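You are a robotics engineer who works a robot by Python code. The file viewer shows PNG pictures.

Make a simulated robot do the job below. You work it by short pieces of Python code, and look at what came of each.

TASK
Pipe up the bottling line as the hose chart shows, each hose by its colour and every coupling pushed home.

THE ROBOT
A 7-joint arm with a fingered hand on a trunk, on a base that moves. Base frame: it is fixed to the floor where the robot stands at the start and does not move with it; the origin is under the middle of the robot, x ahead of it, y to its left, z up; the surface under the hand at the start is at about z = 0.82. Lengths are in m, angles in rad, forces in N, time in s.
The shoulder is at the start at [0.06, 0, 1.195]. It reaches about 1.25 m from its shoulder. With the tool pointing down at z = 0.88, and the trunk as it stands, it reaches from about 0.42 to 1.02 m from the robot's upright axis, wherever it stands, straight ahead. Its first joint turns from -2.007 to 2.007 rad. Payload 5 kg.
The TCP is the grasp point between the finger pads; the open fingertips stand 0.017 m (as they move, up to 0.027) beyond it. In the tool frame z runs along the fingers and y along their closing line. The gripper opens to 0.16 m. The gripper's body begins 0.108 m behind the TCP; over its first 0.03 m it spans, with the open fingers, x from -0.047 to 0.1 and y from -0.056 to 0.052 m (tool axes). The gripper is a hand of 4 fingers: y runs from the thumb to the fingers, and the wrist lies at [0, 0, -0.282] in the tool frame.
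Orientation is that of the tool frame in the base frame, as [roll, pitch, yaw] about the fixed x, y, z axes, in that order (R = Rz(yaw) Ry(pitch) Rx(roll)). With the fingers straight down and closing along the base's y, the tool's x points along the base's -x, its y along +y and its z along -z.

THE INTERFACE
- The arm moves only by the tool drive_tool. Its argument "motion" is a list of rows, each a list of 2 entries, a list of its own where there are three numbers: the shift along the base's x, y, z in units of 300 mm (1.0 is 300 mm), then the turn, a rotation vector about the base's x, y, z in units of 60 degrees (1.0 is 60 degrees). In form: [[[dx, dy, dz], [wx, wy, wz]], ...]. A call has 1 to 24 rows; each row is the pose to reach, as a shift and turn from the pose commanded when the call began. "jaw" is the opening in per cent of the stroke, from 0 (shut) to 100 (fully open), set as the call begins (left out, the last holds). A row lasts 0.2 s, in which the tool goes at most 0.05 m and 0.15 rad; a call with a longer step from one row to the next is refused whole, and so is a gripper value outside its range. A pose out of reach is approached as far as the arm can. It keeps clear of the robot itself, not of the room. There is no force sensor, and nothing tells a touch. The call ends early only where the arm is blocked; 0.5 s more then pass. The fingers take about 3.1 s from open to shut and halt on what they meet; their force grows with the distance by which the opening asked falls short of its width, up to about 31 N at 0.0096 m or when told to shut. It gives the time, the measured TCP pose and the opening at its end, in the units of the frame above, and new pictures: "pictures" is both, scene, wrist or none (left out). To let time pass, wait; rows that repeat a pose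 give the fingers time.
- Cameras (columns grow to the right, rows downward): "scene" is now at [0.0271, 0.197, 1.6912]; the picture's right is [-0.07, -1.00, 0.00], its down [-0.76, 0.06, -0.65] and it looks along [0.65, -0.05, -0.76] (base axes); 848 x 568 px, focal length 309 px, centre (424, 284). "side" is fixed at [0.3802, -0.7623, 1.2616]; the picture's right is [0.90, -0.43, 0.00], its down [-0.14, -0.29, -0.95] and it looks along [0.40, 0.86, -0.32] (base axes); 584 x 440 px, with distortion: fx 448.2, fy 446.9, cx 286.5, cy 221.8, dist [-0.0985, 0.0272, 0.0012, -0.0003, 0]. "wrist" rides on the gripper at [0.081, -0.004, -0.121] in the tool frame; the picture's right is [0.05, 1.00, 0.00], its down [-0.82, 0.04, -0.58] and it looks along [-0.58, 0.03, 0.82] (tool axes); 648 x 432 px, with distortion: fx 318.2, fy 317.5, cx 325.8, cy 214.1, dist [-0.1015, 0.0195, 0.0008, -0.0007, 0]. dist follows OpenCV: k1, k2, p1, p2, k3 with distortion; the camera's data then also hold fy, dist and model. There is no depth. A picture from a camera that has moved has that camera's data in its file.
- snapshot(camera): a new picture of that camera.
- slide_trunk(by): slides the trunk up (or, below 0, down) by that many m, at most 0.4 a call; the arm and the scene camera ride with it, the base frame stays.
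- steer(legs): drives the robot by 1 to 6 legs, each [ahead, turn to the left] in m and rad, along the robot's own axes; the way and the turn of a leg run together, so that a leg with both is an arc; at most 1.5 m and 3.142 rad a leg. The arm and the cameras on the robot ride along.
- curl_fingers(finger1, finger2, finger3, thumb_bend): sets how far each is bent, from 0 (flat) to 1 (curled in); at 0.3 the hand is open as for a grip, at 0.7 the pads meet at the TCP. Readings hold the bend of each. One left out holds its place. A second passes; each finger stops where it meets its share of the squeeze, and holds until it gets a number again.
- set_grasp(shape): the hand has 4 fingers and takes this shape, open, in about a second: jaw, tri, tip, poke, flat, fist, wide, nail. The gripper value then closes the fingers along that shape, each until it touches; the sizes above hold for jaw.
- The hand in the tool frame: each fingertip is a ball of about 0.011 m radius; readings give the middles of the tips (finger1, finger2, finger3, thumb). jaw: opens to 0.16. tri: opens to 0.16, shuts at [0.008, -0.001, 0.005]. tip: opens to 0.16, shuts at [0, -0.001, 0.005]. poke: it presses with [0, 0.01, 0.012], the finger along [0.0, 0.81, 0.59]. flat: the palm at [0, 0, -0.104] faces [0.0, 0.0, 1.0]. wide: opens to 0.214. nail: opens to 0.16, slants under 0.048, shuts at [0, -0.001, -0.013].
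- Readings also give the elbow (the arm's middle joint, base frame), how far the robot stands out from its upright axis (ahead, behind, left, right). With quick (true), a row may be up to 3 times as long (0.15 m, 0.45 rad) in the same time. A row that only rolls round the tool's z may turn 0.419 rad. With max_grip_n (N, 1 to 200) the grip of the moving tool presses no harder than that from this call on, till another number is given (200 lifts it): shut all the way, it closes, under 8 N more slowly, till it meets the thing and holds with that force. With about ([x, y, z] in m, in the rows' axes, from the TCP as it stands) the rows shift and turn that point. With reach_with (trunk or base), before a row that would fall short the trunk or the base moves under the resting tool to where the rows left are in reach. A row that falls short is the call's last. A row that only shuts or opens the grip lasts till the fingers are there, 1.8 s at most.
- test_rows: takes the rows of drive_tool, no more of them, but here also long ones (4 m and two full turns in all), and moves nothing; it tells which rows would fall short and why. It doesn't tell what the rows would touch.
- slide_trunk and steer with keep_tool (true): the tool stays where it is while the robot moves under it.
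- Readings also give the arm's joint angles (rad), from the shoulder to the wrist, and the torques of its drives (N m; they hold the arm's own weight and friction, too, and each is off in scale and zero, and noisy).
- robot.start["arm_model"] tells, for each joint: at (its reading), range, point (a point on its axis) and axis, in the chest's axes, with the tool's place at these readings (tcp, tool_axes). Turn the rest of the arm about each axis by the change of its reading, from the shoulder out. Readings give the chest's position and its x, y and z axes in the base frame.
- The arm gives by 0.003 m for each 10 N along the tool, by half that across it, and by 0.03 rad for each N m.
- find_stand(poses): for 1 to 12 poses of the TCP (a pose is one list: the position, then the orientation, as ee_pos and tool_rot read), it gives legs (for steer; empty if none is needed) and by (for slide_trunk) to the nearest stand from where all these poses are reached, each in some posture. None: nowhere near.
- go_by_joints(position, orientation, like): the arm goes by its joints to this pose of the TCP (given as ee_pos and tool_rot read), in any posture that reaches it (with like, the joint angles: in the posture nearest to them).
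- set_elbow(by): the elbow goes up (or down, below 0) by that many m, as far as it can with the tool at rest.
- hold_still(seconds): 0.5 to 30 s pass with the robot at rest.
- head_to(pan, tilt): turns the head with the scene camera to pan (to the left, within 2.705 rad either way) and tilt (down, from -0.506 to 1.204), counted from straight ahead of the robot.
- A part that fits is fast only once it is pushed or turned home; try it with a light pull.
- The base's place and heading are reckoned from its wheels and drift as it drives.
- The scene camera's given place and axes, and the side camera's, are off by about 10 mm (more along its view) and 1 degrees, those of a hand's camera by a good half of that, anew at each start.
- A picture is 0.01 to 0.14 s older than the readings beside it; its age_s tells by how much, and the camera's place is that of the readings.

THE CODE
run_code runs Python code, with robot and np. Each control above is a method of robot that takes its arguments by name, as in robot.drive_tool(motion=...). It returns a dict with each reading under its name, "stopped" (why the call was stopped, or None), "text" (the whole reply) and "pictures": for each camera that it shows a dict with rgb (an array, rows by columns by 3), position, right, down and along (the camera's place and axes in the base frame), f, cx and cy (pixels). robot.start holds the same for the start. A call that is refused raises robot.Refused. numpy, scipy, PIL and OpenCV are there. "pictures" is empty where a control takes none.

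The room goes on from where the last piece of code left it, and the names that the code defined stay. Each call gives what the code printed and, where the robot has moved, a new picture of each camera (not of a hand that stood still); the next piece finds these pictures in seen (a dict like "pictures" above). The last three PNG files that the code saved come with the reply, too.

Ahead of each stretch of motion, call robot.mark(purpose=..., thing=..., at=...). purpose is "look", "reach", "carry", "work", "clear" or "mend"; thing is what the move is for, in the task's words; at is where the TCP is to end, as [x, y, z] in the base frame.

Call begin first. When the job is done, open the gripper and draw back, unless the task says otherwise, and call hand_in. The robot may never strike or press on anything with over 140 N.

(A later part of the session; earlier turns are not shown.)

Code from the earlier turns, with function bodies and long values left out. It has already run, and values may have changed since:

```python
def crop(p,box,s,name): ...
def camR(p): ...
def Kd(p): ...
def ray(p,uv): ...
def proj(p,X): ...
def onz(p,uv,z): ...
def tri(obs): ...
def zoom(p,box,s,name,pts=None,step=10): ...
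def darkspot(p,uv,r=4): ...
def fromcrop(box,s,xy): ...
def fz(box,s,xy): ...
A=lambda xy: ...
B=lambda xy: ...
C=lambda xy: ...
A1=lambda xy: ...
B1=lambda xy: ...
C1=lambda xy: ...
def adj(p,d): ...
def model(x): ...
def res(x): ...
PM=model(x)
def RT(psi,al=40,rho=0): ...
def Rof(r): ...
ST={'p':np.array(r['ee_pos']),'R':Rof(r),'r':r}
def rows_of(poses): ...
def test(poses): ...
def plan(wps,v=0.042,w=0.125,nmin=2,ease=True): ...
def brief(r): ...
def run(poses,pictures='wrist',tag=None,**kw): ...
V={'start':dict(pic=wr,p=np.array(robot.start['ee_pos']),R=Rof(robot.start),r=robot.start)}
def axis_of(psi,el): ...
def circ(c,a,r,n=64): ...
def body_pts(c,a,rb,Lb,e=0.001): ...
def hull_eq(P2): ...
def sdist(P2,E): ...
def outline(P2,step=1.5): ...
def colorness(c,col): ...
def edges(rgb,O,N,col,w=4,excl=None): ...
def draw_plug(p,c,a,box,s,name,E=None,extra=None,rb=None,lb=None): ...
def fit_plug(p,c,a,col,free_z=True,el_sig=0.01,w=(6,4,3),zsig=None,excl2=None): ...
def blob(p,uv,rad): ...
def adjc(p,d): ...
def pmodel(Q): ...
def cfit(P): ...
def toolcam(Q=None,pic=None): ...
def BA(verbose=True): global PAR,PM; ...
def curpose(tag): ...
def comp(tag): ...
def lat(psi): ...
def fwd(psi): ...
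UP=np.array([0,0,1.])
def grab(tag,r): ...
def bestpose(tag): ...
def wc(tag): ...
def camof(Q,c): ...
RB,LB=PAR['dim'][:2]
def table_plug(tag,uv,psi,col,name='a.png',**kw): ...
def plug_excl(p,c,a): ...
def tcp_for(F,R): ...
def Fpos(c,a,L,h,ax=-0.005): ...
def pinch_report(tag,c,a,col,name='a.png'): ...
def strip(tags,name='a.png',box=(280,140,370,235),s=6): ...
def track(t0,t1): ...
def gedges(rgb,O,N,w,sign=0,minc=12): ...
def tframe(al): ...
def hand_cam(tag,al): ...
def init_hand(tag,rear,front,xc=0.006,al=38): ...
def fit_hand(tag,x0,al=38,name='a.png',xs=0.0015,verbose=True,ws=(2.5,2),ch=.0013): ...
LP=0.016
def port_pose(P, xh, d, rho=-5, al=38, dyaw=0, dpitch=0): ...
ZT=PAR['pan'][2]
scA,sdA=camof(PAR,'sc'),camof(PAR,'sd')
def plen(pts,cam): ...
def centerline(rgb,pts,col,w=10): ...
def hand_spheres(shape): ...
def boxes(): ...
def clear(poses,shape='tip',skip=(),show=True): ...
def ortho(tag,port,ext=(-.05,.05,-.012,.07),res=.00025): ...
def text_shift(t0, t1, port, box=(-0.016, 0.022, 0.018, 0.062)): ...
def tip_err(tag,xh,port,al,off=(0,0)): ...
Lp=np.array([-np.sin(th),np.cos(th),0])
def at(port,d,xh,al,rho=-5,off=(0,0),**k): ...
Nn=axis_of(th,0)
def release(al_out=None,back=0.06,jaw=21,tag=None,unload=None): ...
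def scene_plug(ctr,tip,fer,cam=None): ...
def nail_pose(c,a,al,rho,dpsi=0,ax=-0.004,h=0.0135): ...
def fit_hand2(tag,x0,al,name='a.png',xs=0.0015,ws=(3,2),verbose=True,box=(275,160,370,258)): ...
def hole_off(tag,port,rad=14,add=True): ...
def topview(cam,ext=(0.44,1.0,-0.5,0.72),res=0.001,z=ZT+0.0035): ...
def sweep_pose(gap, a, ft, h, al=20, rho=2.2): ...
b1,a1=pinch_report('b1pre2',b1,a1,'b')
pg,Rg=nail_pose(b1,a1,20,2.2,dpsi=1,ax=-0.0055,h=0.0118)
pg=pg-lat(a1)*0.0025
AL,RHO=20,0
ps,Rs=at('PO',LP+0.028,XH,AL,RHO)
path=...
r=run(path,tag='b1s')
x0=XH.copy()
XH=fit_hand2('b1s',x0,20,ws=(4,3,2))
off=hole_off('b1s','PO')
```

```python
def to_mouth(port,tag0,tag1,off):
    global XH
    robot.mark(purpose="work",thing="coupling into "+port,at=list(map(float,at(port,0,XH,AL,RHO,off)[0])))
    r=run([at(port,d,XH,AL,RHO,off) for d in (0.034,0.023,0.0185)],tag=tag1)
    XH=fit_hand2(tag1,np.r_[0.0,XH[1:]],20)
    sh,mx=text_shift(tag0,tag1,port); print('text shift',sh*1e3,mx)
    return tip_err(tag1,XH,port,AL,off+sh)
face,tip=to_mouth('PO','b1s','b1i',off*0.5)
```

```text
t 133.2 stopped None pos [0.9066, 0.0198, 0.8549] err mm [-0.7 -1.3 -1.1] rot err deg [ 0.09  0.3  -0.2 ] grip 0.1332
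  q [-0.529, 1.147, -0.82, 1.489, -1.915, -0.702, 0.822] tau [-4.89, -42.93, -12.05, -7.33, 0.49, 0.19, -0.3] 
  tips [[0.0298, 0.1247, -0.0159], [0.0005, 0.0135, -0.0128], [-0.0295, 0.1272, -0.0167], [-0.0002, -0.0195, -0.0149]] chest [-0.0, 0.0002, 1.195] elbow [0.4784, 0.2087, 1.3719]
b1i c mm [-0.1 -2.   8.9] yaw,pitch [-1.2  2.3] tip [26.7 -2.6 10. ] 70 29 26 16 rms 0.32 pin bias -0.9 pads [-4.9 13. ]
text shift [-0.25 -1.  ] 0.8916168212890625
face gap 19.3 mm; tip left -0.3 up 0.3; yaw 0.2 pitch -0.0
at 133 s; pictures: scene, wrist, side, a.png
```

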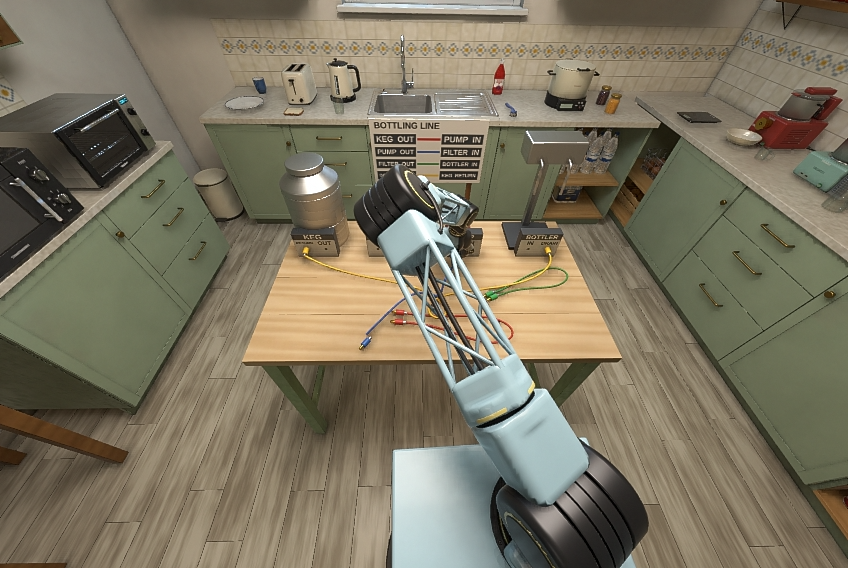

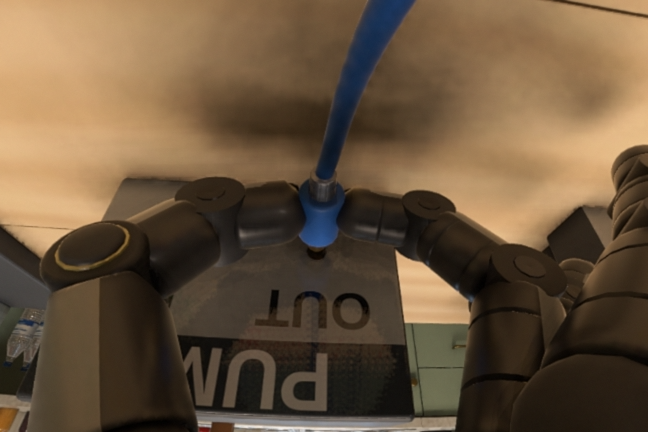

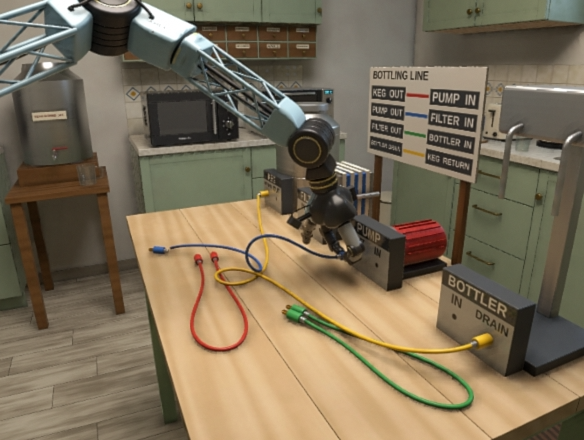

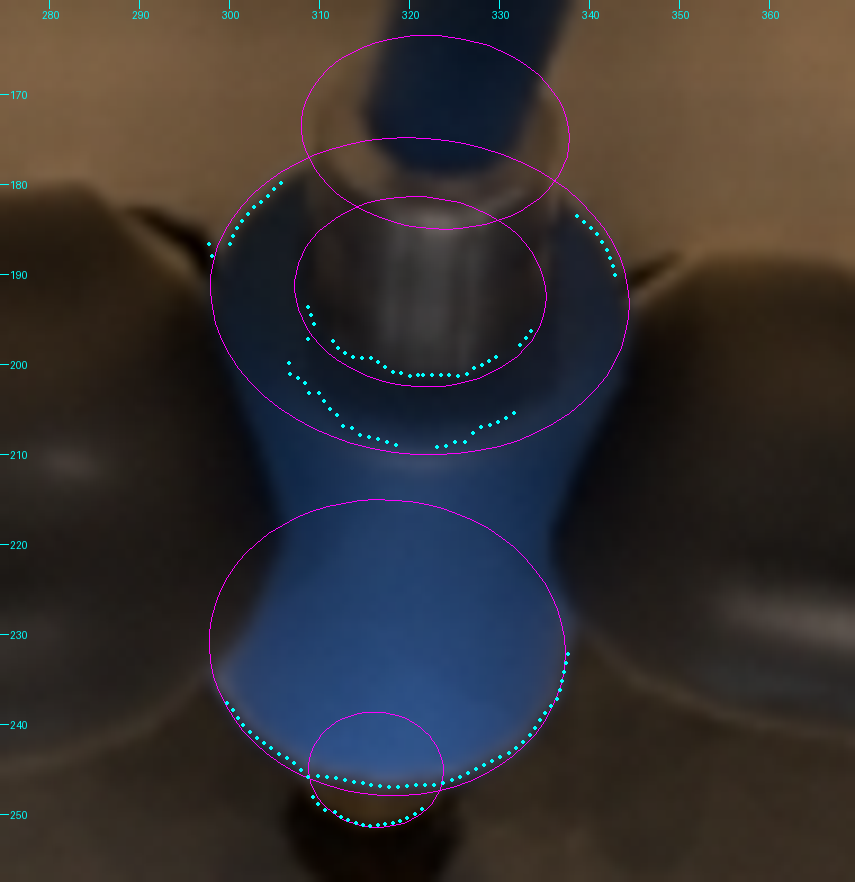

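```python
def push(port,tag0,tag,corr=(0,0),dend=-0.0085,d0=0.0185):
    global XH
    p0,R0=ST['p']+corr[0]*Lp+corr[1]*UP,ST['R']
    r=run([(p0+Nn*(d0-d),R0) for d in (0.013,0.007,0.001,-0.004,dend)],tag=tag)
    x=fit_hand2(tag,XH,20,ws=(4,3,2),xs=0.004)
    print('lag mm',(ST['p']-np.array(r['ee_pos']))@Nn*1e3)
    tip_err(tag,x,port,AL); return x
x=push('PO','b1s','b1p')
```

```text
t 137.4 stopped None pos [0.9248, 0.0198, 0.8557] err mm [-9.5 -0.1 -0.3] rot err deg [ 0.09  0.19 -0.32] grip 0.1332
  q [-0.511, 1.18, -0.834, 1.419, -1.932, -0.733, 0.867] tau [-3.91, -49.81, -16.31, -20.4, 3.41, 4.75, -0.28] 
  tips [[0.0298, 0.1247, -0.0159], [0.0005, 0.0135, -0.0128], [-0.0295, 0.1272, -0.0167], [-0.0002, -0.0195, -0.0149]] chest [-0.0007, -0.0005, 1.196] elbow [0.4889, 0.2021, 1.3604]
b1p c mm [ 0.6 -1.9  8.2] yaw,pitch [-1.4  5.3] tip [27.3 -2.5 10.6] 71 31 19 9 rms 0.38 pin bias -1.2 pads [-4.9 13. ]
lag mm 9.446443518809565
face gap -0.5 mm; tip left -0.2 up 1.0; yaw -0.1 pitch 3.0
at 137 s; pictures: scene, wrist, side, a.png
```

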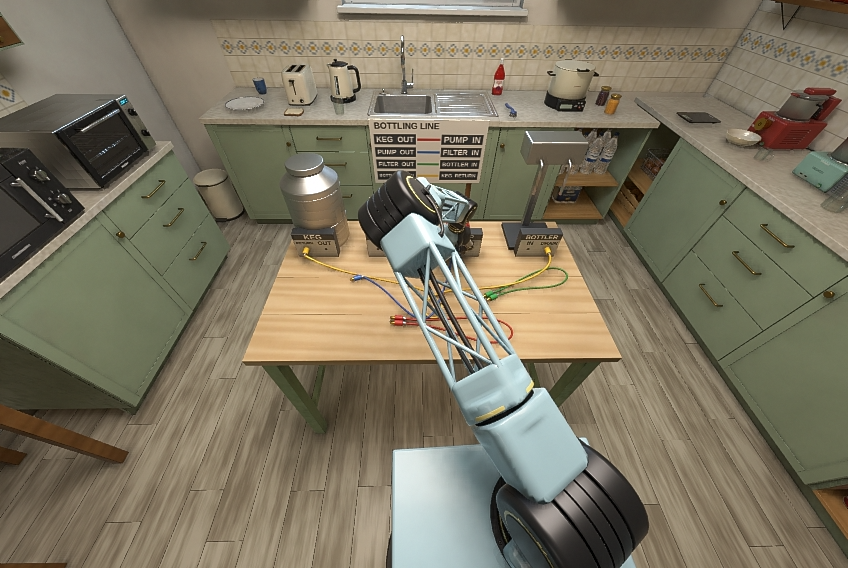

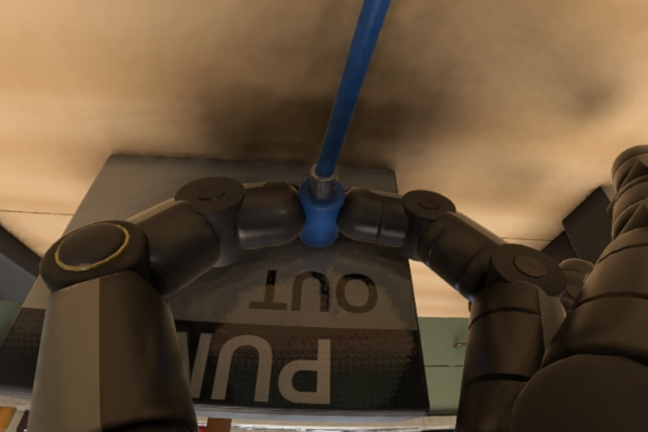

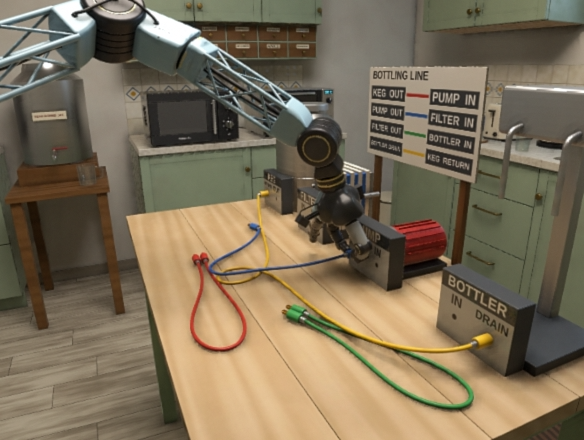

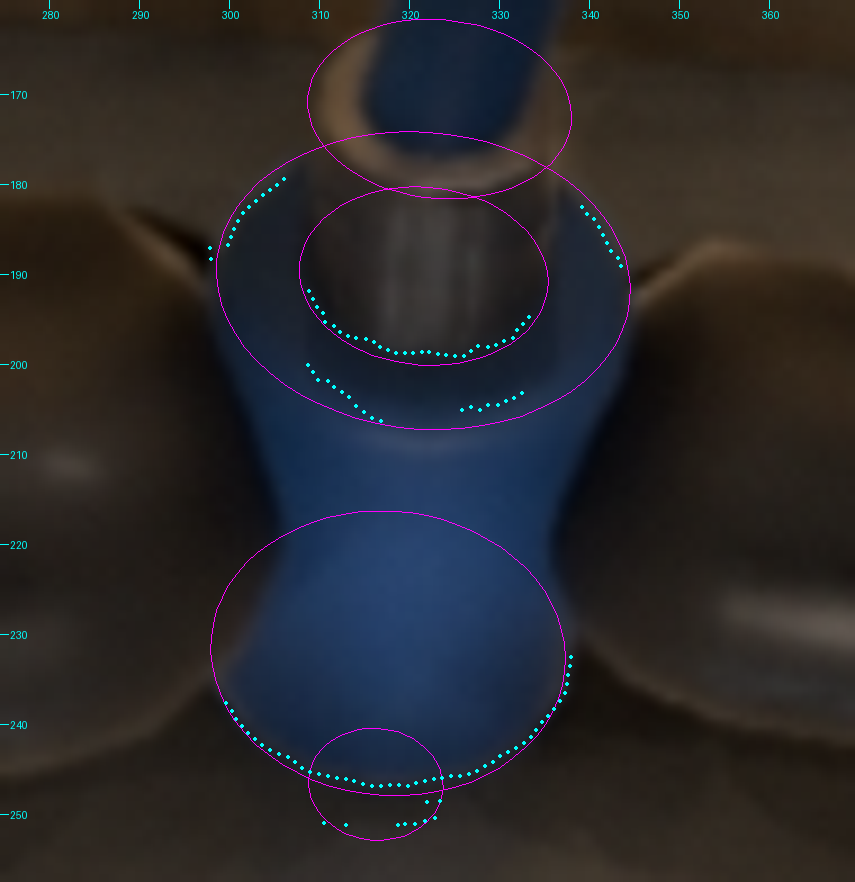

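```python
def check(port,tag,name='a.png'):
    cp=wc(tag); c=PM[port]-Nn*LB/2; u,v=proj(cp,c).astype(int)
    sib={'KR':'KO','KO':'KR','FI':'FO','FO':'FI','PO':'PI','PI':'PO','BI':'BD','BD':'BI'}[port]
    u2,v2=proj(cp,PM[sib]).astype(int)
    draw_plug(cp,c,Nn,(min(u,u2)-40,min(v,v2)-50,max(u,u2)+40,max(v,v2)+45),5,name,extra=[circ(PM[sib],Nn,0.0045),circ(PM[sib],Nn,RB)])
r=release(tag='po_rel',back=0.07,jaw=19)
check('PO','po_rel')
def newpics():
    sc=robot.snapshot(camera='scene')['pictures']['scene']; sd=robot.snapshot(camera='side')['pictures']['side']
    scA['rgb']=sc['rgb']; sdA['rgb']=sd['rgb']; print(sc['position'])
newpics(); zoom(scA,(335,255,395,300),16,'b.png',step=5); zoom(sdA,(180,205,300,290),9,'c.png',step=10)
```

```text
t 137.9 stopped None pos [0.9264, 0.0208, 0.8564] err mm [1.6 0.5 0.4] rot err deg [ 0.08 -0.1  -0.38] grip 0.1332
  q [-0.515, 1.171, -0.833, 1.433, -1.925, -0.723, 0.857] tau [-4.1, -41.45, -12.26, -8.07, 0.49, -0.24, -0.25] 
  tips [[0.0298, 0.1247, -0.0159], [0.0003, 0.0141, -0.0121], [-0.0295, 0.1272, -0.0167], [-0.0002, -0.0195, -0.0149]] chest [0.0006, 0.0007, 1.1949] elbow [0.4877, 0.2047, 1.3607]
t 140.4 stopped None pos [0.9125, 0.0209, 0.9261] err mm [-0.5  0.4  1.2] rot err deg [ 0.25 -0.1  -0.09] grip 0.0316
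  q [-0.56, 1.08, -0.895, 1.485, -1.979, -0.784, 0.878] tau [-3.87, -43.06, -13.98, -7.95, 0.38, 0.34, -0.22] 
  tips [[0.0299, 0.1253, -0.0156], [-0.0002, 0.0259, -0.0116], [-0.03, 0.126, -0.0153], [0.0003, -0.0288, -0.0134]] chest [0.0006, 0.0006, 1.1948] elbow [0.4601, 0.213, 1.4082]
[0.0276 0.1968 1.6916]
at 140 s; pictures: scene, wrist, side, a.png, b.png, c.png
```

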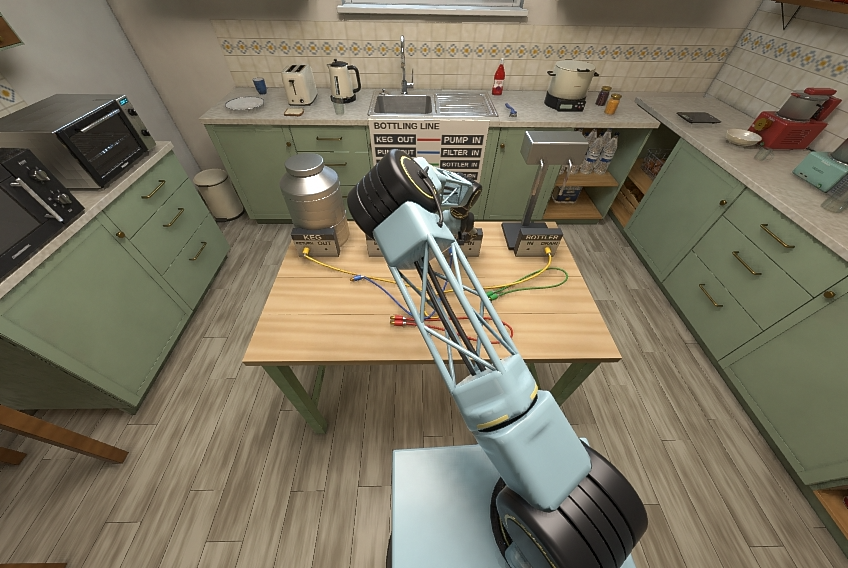

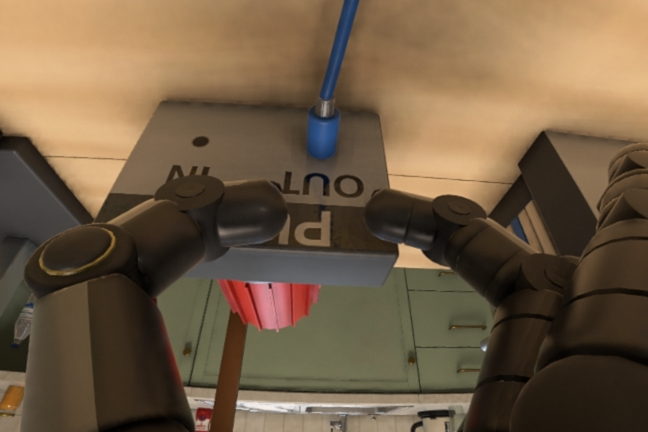

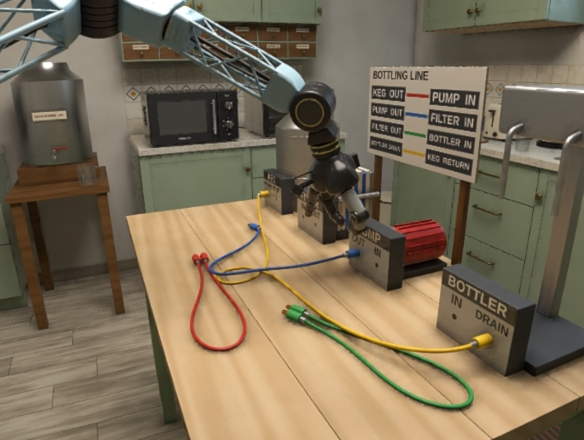

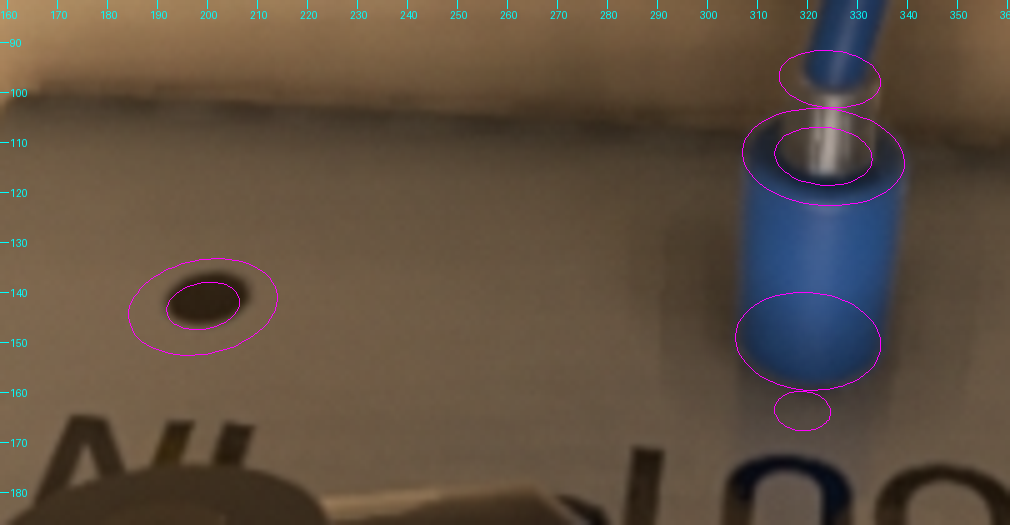

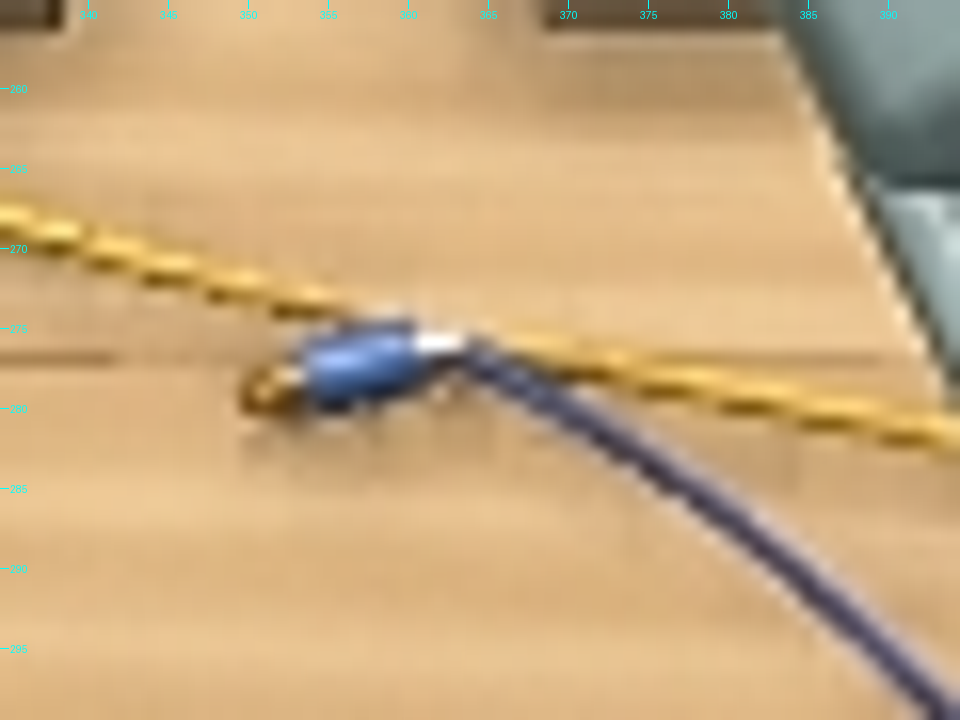

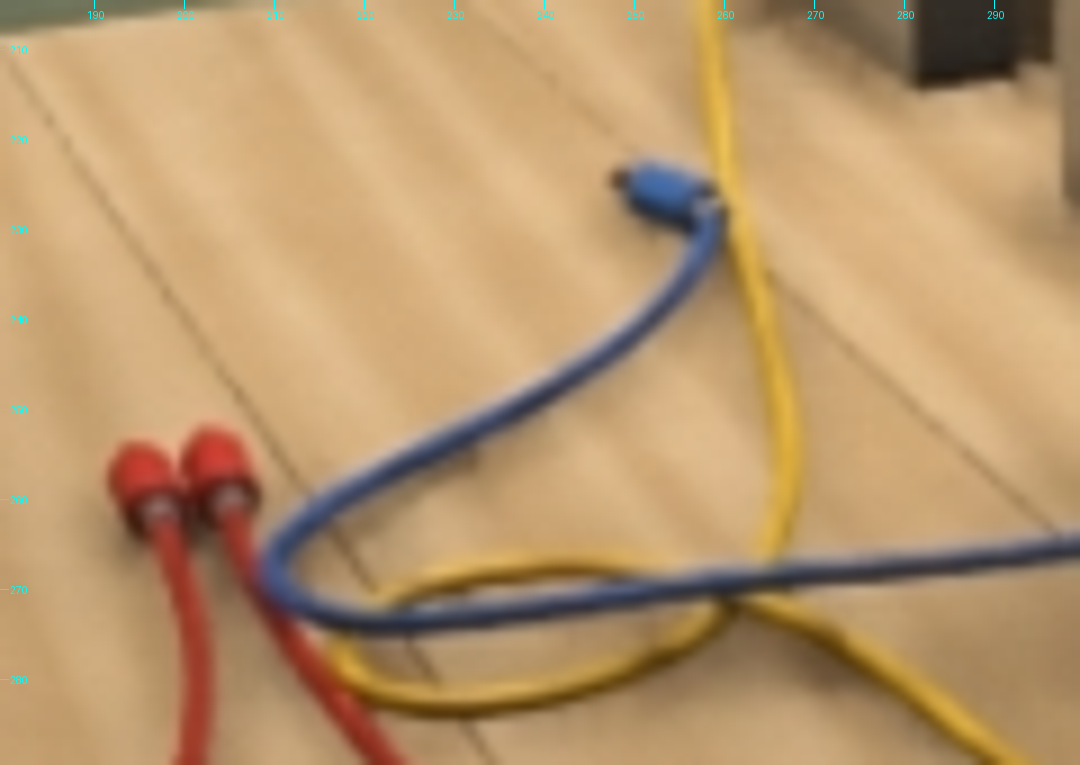

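```python
print(scene_plug((357.3,277.3),(349.8,279.5),(363.3,275.6)), scene_plug((253.3,225.8),(247,224),(259,228.3),sdA))
b2,a=scene_plug((357.3,277.3),(349.8,279.5),(363.3,275.6)); a=110.
for uv in [(340,269),(350,273),(375,278),(385,280)]:
    X=onz(scA,uv,ZT+.0035); print(np.round(X,3),np.round([(X-b2)@fwd(a),(X-b2)@lat(a)],3))
TT=(0,-0.0566,0.0046)
p1,R1=sweep_pose(b2-lat(a)*0.021+fwd(a)*0.008,a,TT,0.058,rho=5)
path=plan([(ST['p']+[-0.035,0.03,0.012],RT(8,20,0)),((0.81,0.2,0.945),RT(62,20,2)),(p1,R1)],v=0.045,w=0.14)
print(p1,len(path)); clear(path,'nail'); print(robot.test_rows(motion=rows_of(path))['text'])
```

```text
(array([0.8318, 0.3821, 0.8305]), np.float64(109.80724785687453)) (array([0.8321, 0.3865, 0.8305]), np.float64(108.3524140648048))
[0.884 0.454 0.825] [ 0.049 -0.074]
[0.861 0.413 0.825] [ 0.019 -0.038]
[0.83  0.316 0.825] [-0.061  0.024]
[0.818 0.278 0.825] [-0.093  0.048]
[0.7967 0.3761 0.8886] 16
clear: {'P': (29, 0, (0.0, -0.052, -0.014))}
every row is in reach
fingertips at the last pose, as now bent (base frame): [[0.691, 0.302, 0.903], [0.774, 0.364, 0.902], [0.673, 0.356, 0.924], [0.825, 0.381, 0.899]]
at 140 s; pictures: scene, wrist, side
```

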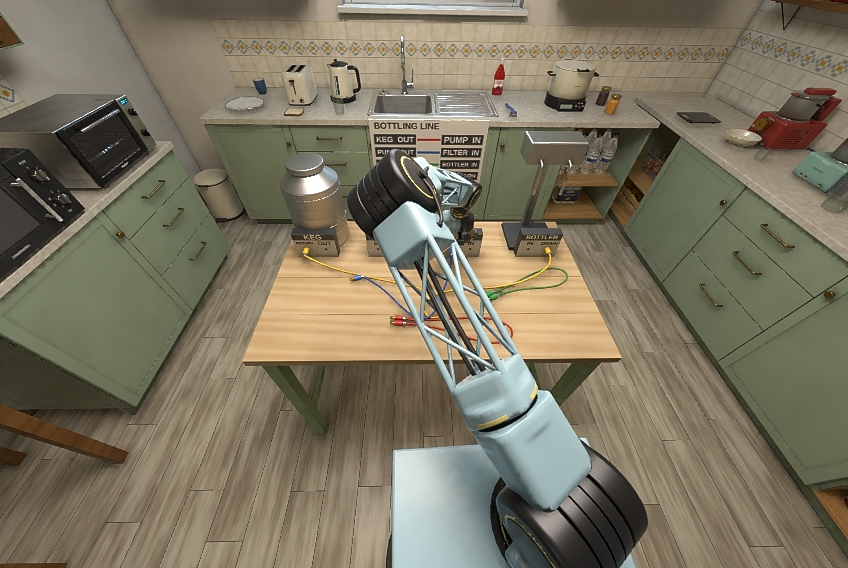

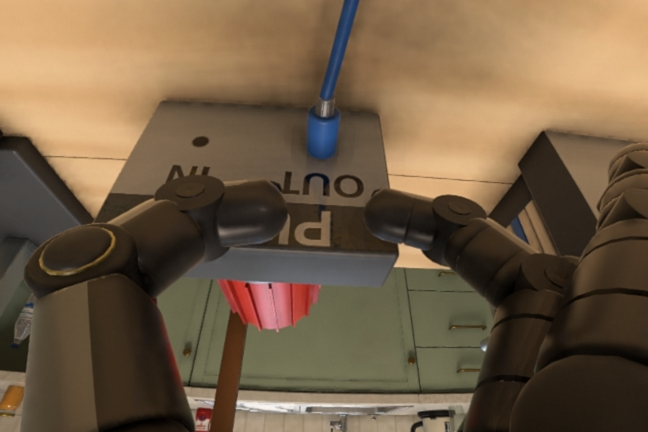

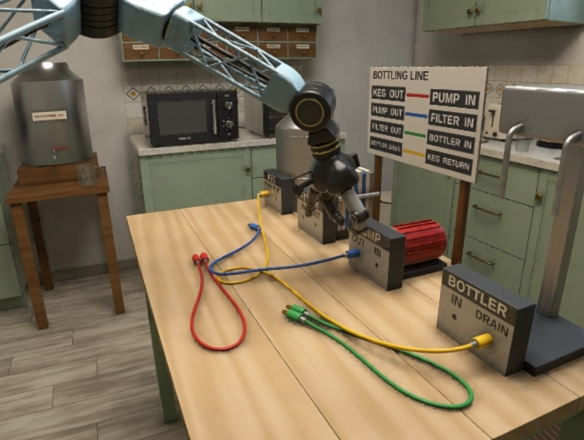

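```python
robot.mark(purpose="reach",thing="blue hose, second coupling",at=list(map(float,p1)))
r=run(path,jaw=50,tag='b2pre')
cp=wc('b2pre'); print(proj(cp,b2))
b2,a2=table_plug('b2pre',proj(cp,b2),110,'b','a.png')
```

```text
t 144.0 stopped None pos [0.7953, 0.3775, 0.8889] err mm [-1.4  1.4  0.3] rot err deg [-0.03  0.15  0.02] grip 0.0791
  q [-0.6, 1.105, -0.464, 1.187, -2.293, -1.168, -0.431] tau [-3.19, -46.56, -5.89, -11.29, 0.66, -0.63, -0.26] 
  tips [[0.0299, 0.1253, -0.0156], [0.0003, 0.0505, 0.0062], [-0.03, 0.126, -0.0153], [-0.0003, -0.053, 0.0045]] chest [0.0001, 0.0008, 1.1952] elbow [0.4545, 0.2467, 1.3831]
[250.2148 102.1215]
[0.832  0.3834 0.8307] [108.1955  -0.5316] 91 0.2
at 144 s; pictures: scene, wrist, side, a.png
```

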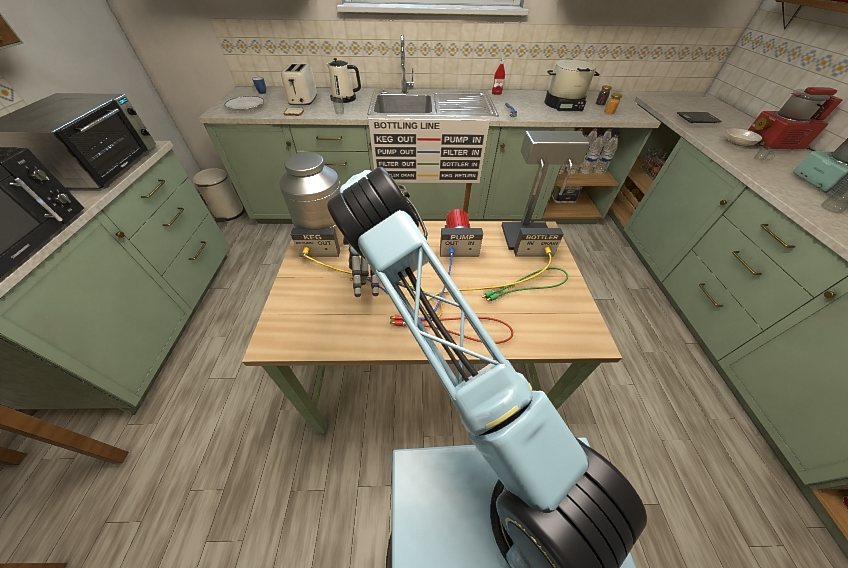

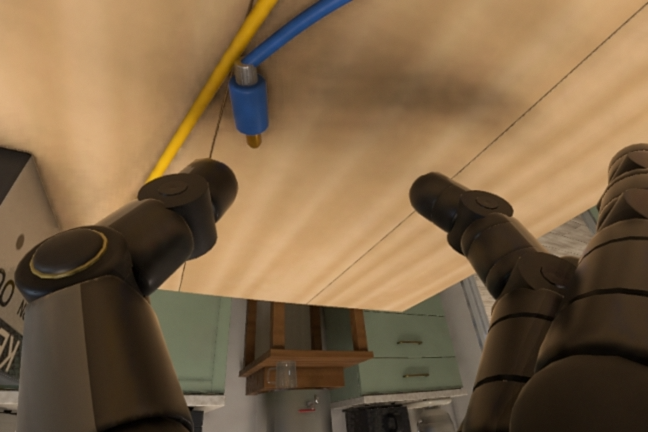

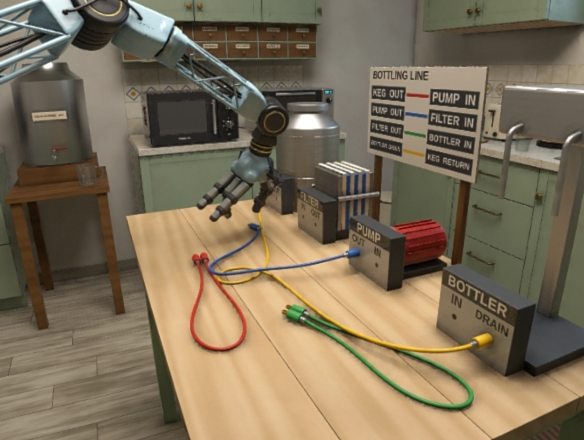

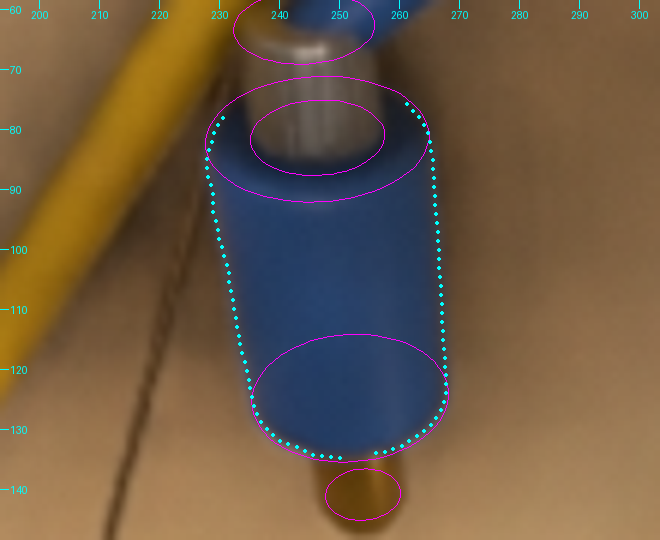

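```python
a=a2
for uv in [(265,5),(228,62),(200,105),(165,160)]:
    X=onz(cp,uv,ZT+.0035); print(np.round([(X-b2)@fwd(a),(X-b2)@lat(a)],4))
TT=(-0.0003,-0.053,0.0045)
def tp(ax,l,h,dpsi=0): return sweep_pose(b2+fwd(a)*ax+lat(a)*l,a+dpsi,TT,h,rho=5)
rows=[tp(.004,-.023,.040),tp(.002,-.023,.024),tp(.001,-.021,.020),tp(-.004,-.014,.018),tp(-.009,-.004,.015),tp(-.011,.010,.0145),tp(-.012,.022,.0145),tp(-.012,.027,.0145)]
robot.mark(purpose="reach",thing="blue hose, second coupling",at=list(map(float,rows[-1][0])))
r=run(rows,tag='b2sw')
cp=wc('b2sw'); print(proj(cp,b2+lat(a)*0.049))
```

```text
[-0.0481  0.0109]
[-0.0207 -0.0088]
[ 0.0049 -0.028 ]
[ 0.0479 -0.0605]
t 146.1 stopped None pos [0.7594, 0.3435, 0.8442] err mm [-1.4 -1.9 -0.4] rot err deg [-0.02 -0.08 -0.14] grip 0.0792
  q [-0.59, 1.079, -0.431, 1.365, -2.257, -1.04, -0.524] tau [-5.0, -45.19, -5.92, -9.61, 0.43, -0.73, -0.17] 
  tips [[0.0299, 0.1253, -0.0156], [0.0003, 0.0505, 0.0062], [-0.03, 0.126, -0.0153], [-0.0003, -0.053, 0.0045]] chest [0.0002, 0.0008, 1.1948] elbow [0.4501, 0.2388, 1.3973]
[258.111  195.2586]
at 146 s; pictures: scene, wrist, side
```

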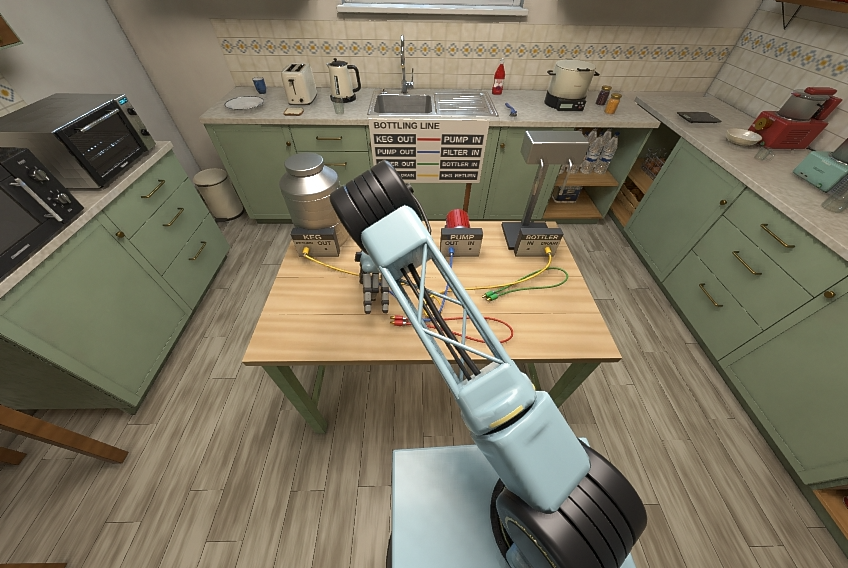

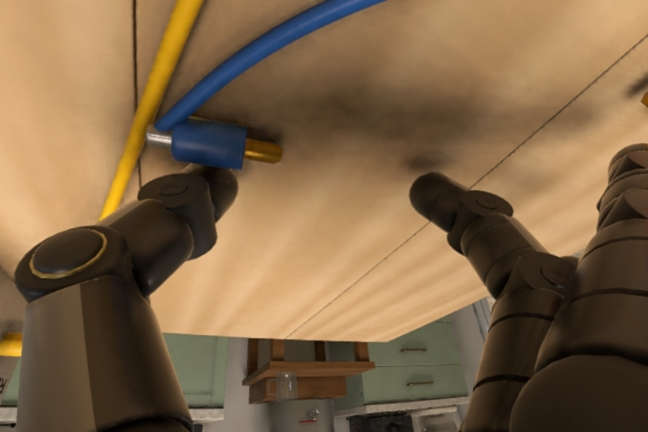

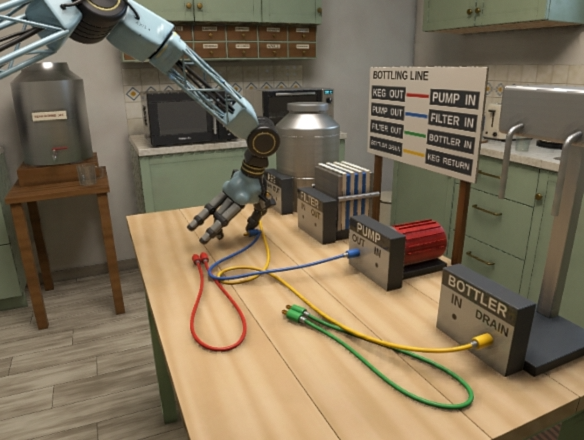

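```python
cp=wc('b2sw')
c,aa=table_plug('b2sw',(208,143),190,'b','a.png',excl2=lambda o:o[1]>160)
J=c-fwd(aa)*(LB/2+0.010); print('J',J,'old J',b2-fwd(a2)*(LB/2+.01))
YH=np.array([onz(cp,uv,ZT+.0035) for uv in [(186,10),(160,72),(135,140),(110,205)]]); BH=np.array([onz(cp,uv,ZT+.006) for uv in [(175,112),(215,78),(270,42),(340,8)]])
for H in (YH,BH):
    print(np.round(H-J,4)[:,:2], np.degrees(np.arctan2(*np.diff(H[:,:2],axis=0).T[::-1])))
def seg_d(P,H):
    out=[]
    for A,B in zip(H[:-1,:2],H[1:,:2]):
        t=np.clip((P[:2]-A)@(B-A)/((B-A)@(B-A)),0,1); out.append(np.linalg.norm(P[:2]-A-t*(B-A)))
    return min(out)
YH2=np.vstack([YH,YH[-1]+(YH[-1]-YH[-2])*2])
for ps_ in range(135,170,5):
    q=lambda l:J+fwd(ps_)*0.0185+lat(ps_)*l
    print(ps_,[round(seg_d(q(l),YH2)*1e3) for l in(-.027,-.052)],[round(seg_d(q(l),BH)*1e3) for l in(.024,.049)])
```

```text
[0.8109 0.3401 0.8294] [-176.1265    0.3402] 37 0.22
J [0.8347 0.3417 0.8294] old J [0.8394 0.3607 0.8307]
[[-0.011  -0.0507]
 [-0.0033 -0.0265]
 [ 0.0078  0.01  ]
 [ 0.0257  0.0639]] [72.3258 73.1048 71.6537]
[[-0.0091 -0.012 ]
 [-0.0223 -0.0312]
 [-0.0376 -0.0496]
 [-0.0549 -0.0668]] [-124.5306 -129.684  -135.3049]
135 [9, 3] [22, 26]
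140 [11, 2] [20, 22]
145 [14, 7] [18, 17]
150 [17, 12] [16, 13]
155 [20, 17] [14, 8]
160 [22, 21] [11, 4]
165 [24, 26] [9, 1]
at 146 s; pictures: a.png
```

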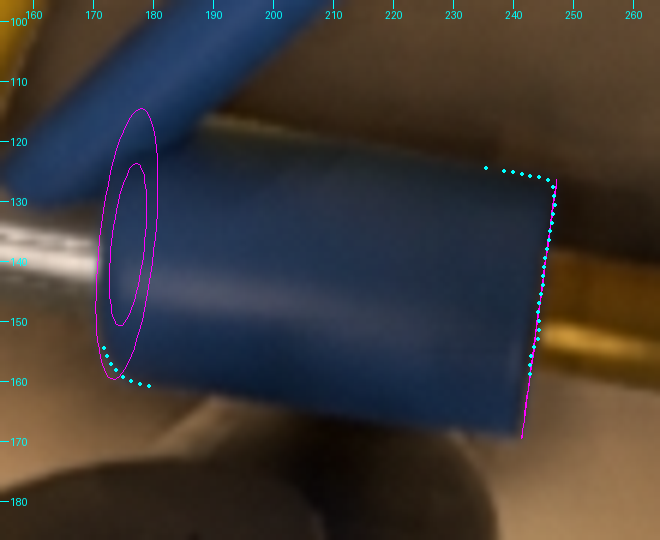

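```python
FT=(0.0003,0.0505,0.0062)
ent=J+fwd(180)*0.049+lat(180)*0.018
p1,R1=sweep_pose(ent,152,FT,0.045,rho=-1.5)
path=plan([(ST['p']+UP*0.022+fwd(108)*0.003,ST['R']),((ST['p']+p1)/2*[1,1,0]+[0,0,p1[2]+0.004],RT(130,20,2)),(p1,R1)],v=0.03,w=0.13)
print(p1,len(path)); clear(path,'nail'); t=robot.test_rows(motion=rows_of(path))['text']; print(t)
if t.startswith('every'):
    robot.mark(purpose="mend",thing="blue hose, second coupling",at=list(map(float,p1)))
    r=run(path,tag='b2pre2')
```

```text
[0.811  0.3673 0.8736] 9
clear: {'F': (18, 8, (0.088, -0.004, -0.125)), 'table': (30, 0, (0.0, -0.052, -0.014))}
every row is in reach
fingertips at the last pose, as now bent (base frame): [[0.781, 0.241, 0.874], [0.785, 0.324, 0.867], [0.731, 0.267, 0.895], [0.834, 0.415, 0.871]]
t 148.4 stopped None pos [0.8116, 0.3671, 0.8726] err mm [ 0.6 -0.2 -1. ] rot err deg [-0.13  0.14 -0.21] grip 0.0792
  q [-0.525, 1.208, -0.379, 0.953, -2.494, -1.318, -1.002] tau [-3.59, -49.34, -4.99, -12.09, 0.43, -0.7, -0.16] 
  tips [[0.0299, 0.1253, -0.0156], [0.0003, 0.0505, 0.0062], [-0.03, 0.126, -0.0153], [-0.0003, -0.053, 0.0045]] chest [0.0003, 0.0009, 1.1948] elbow [0.4832, 0.2266, 1.337]
at 148 s; pictures: scene, wrist, side
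```

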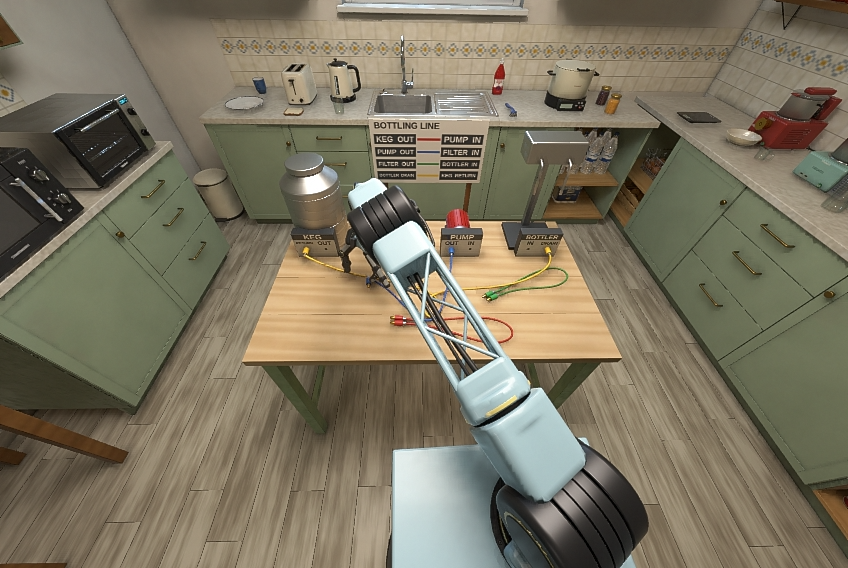

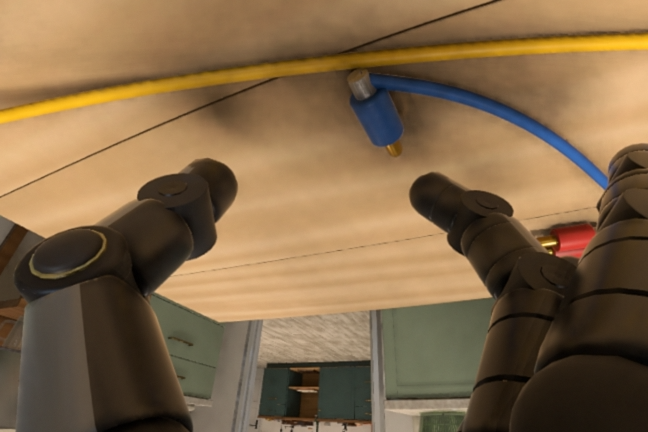

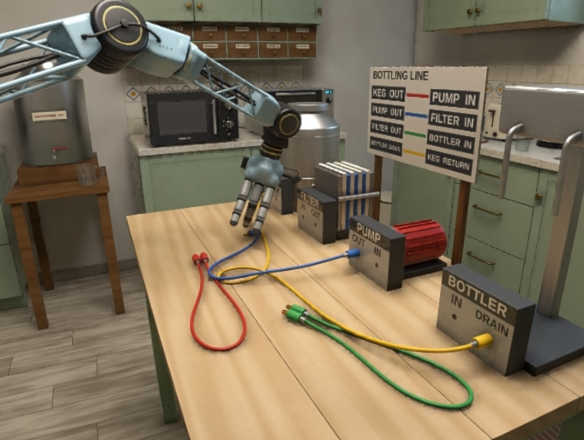

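```python
cp=wc('b2pre2')
c,aa=table_plug('b2pre2',(376,116),183,'b','a.png'); aa%=360
J=c-fwd(aa)*(LB/2+0.010); print('J',J)
newpics()
pc,Rc=bestpose('b2pre2')
box=np.array([[x,y,z] for x in(0.06,0.1) for y in(-.025,.017) for z in(-.108,-.145)])
zoom(sdA,(220,110,320,245),7,'b.png',pts=proj(sdA,box@Rc.T+pc))
for al in (20,12,8):
    pg,Rg=nail_pose(J+fwd(152)*(LB/2+.01),152,al,2.2,dpsi=1,ax=-0.0055,h=0.0118); clear([(pg,Rg)],'nail',skip=('table',))
    print(al,'box gap',((PM['FI']-(box@Rg.T+pg))@Nn).min())
```

```text
[0.812  0.3401 0.8288] [-177.3954   -0.2046] 84 0.27
J [0.8358 0.3412 0.8288]
[0.0273 0.1973 1.6915]
clear: {'F': (2, 0, (0.088, -0.004, -0.125))}
20 box gap -0.003397739745954547
clear: {'F': (12, 0, (0.088, -0.004, -0.125))}
12 box gap 0.00902100263621765
clear: {'F': (18, 0, (0.088, -0.004, -0.125))}
8 box gap 0.016093348842247727
at 148 s; pictures: a.png, b.png
```

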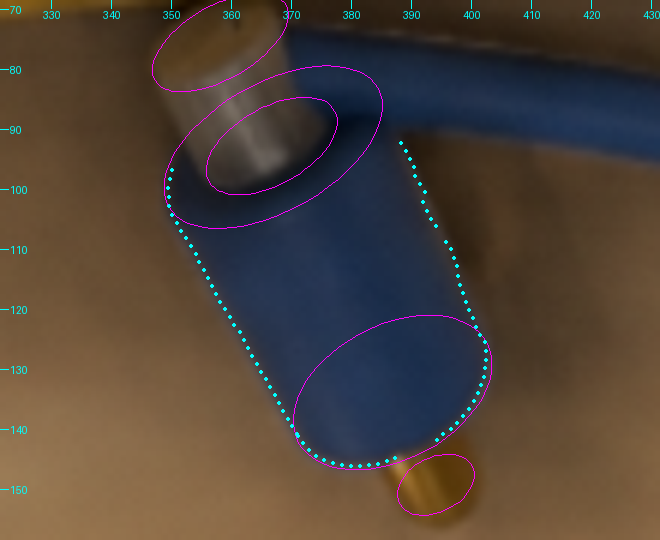

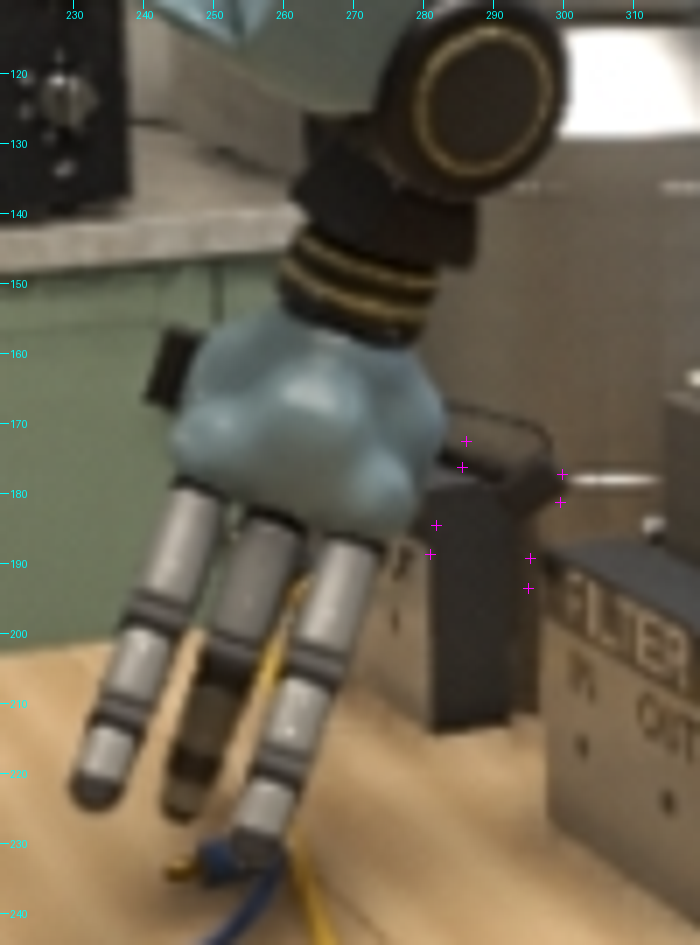

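```python
AL=10
def fp(ps_,l,h): return sweep_pose(J+fwd(ps_)*0.0495+lat(ps_)*l,152,FT,h,al=AL,rho=-1.5)
pz,Rz_=fp(aa,.020,.030)
rows=[(pz,RT(152,14,-1.5)),fp(aa,.020,.016),fp(aa,.016,.0125),fp(aa-8,.0142,.0125),fp(aa-18,.0142,.0125),fp(156.5,.0142,.0125),fp(152.5,.0142,.0125)]
clear(rows,'tip',skip=('table',))
xh=np.array([0.003,-0.002,0.009,0,0]); clear([at('FI',0,xh,AL,0)],'nail')
robot.mark(purpose="mend",thing="blue hose, second coupling",at=list(map(float,rows[-1][0])))
r=run(rows,tag='b2sw2')
cp=wc('b2sw2'); c,aa=table_plug('b2sw2',proj(cp,J+fwd(152)*0.024),152,'b','a.png'); print('J',c-fwd(aa)*(LB/2+0.010))
```

```text
clear: {'F': (24, 0, (0.088, -0.004, -0.125))}
clear: {'K': (25, 0, (-0.03, 0.126, -0.016)), 'F': (4, 0, (0.0, -0.052, -0.014)), 'keg': (20, 0, (-0.03, 0.126, -0.016))}
t 150.2 stopped None pos [0.8083, 0.3956, 0.8405] err mm [-1.4  0.1 -0.8] rot err deg [-0.11  0.28  0.1 ] grip 0.0813
  q [-0.658, 1.208, -0.475, 1.049, -2.471, -1.127, -0.986] tau [-3.63, -46.98, -5.27, -10.32, 0.45, -0.25, -0.39] 
  tips [[0.0299, 0.1253, -0.0156], [-0.0001, 0.0518, 0.0072], [-0.03, 0.126, -0.0153], [-0.0003, -0.053, 0.0045]] chest [0.0008, -0.0002, 1.1957] elbow [0.4486, 0.2794, 1.3374]
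[0.814  0.3515 0.8306] [154.6704  -1.1673] 118 0.32
J [0.8356 0.3413 0.8306]
at 150 s; pictures: scene, wrist, side, a.png
```

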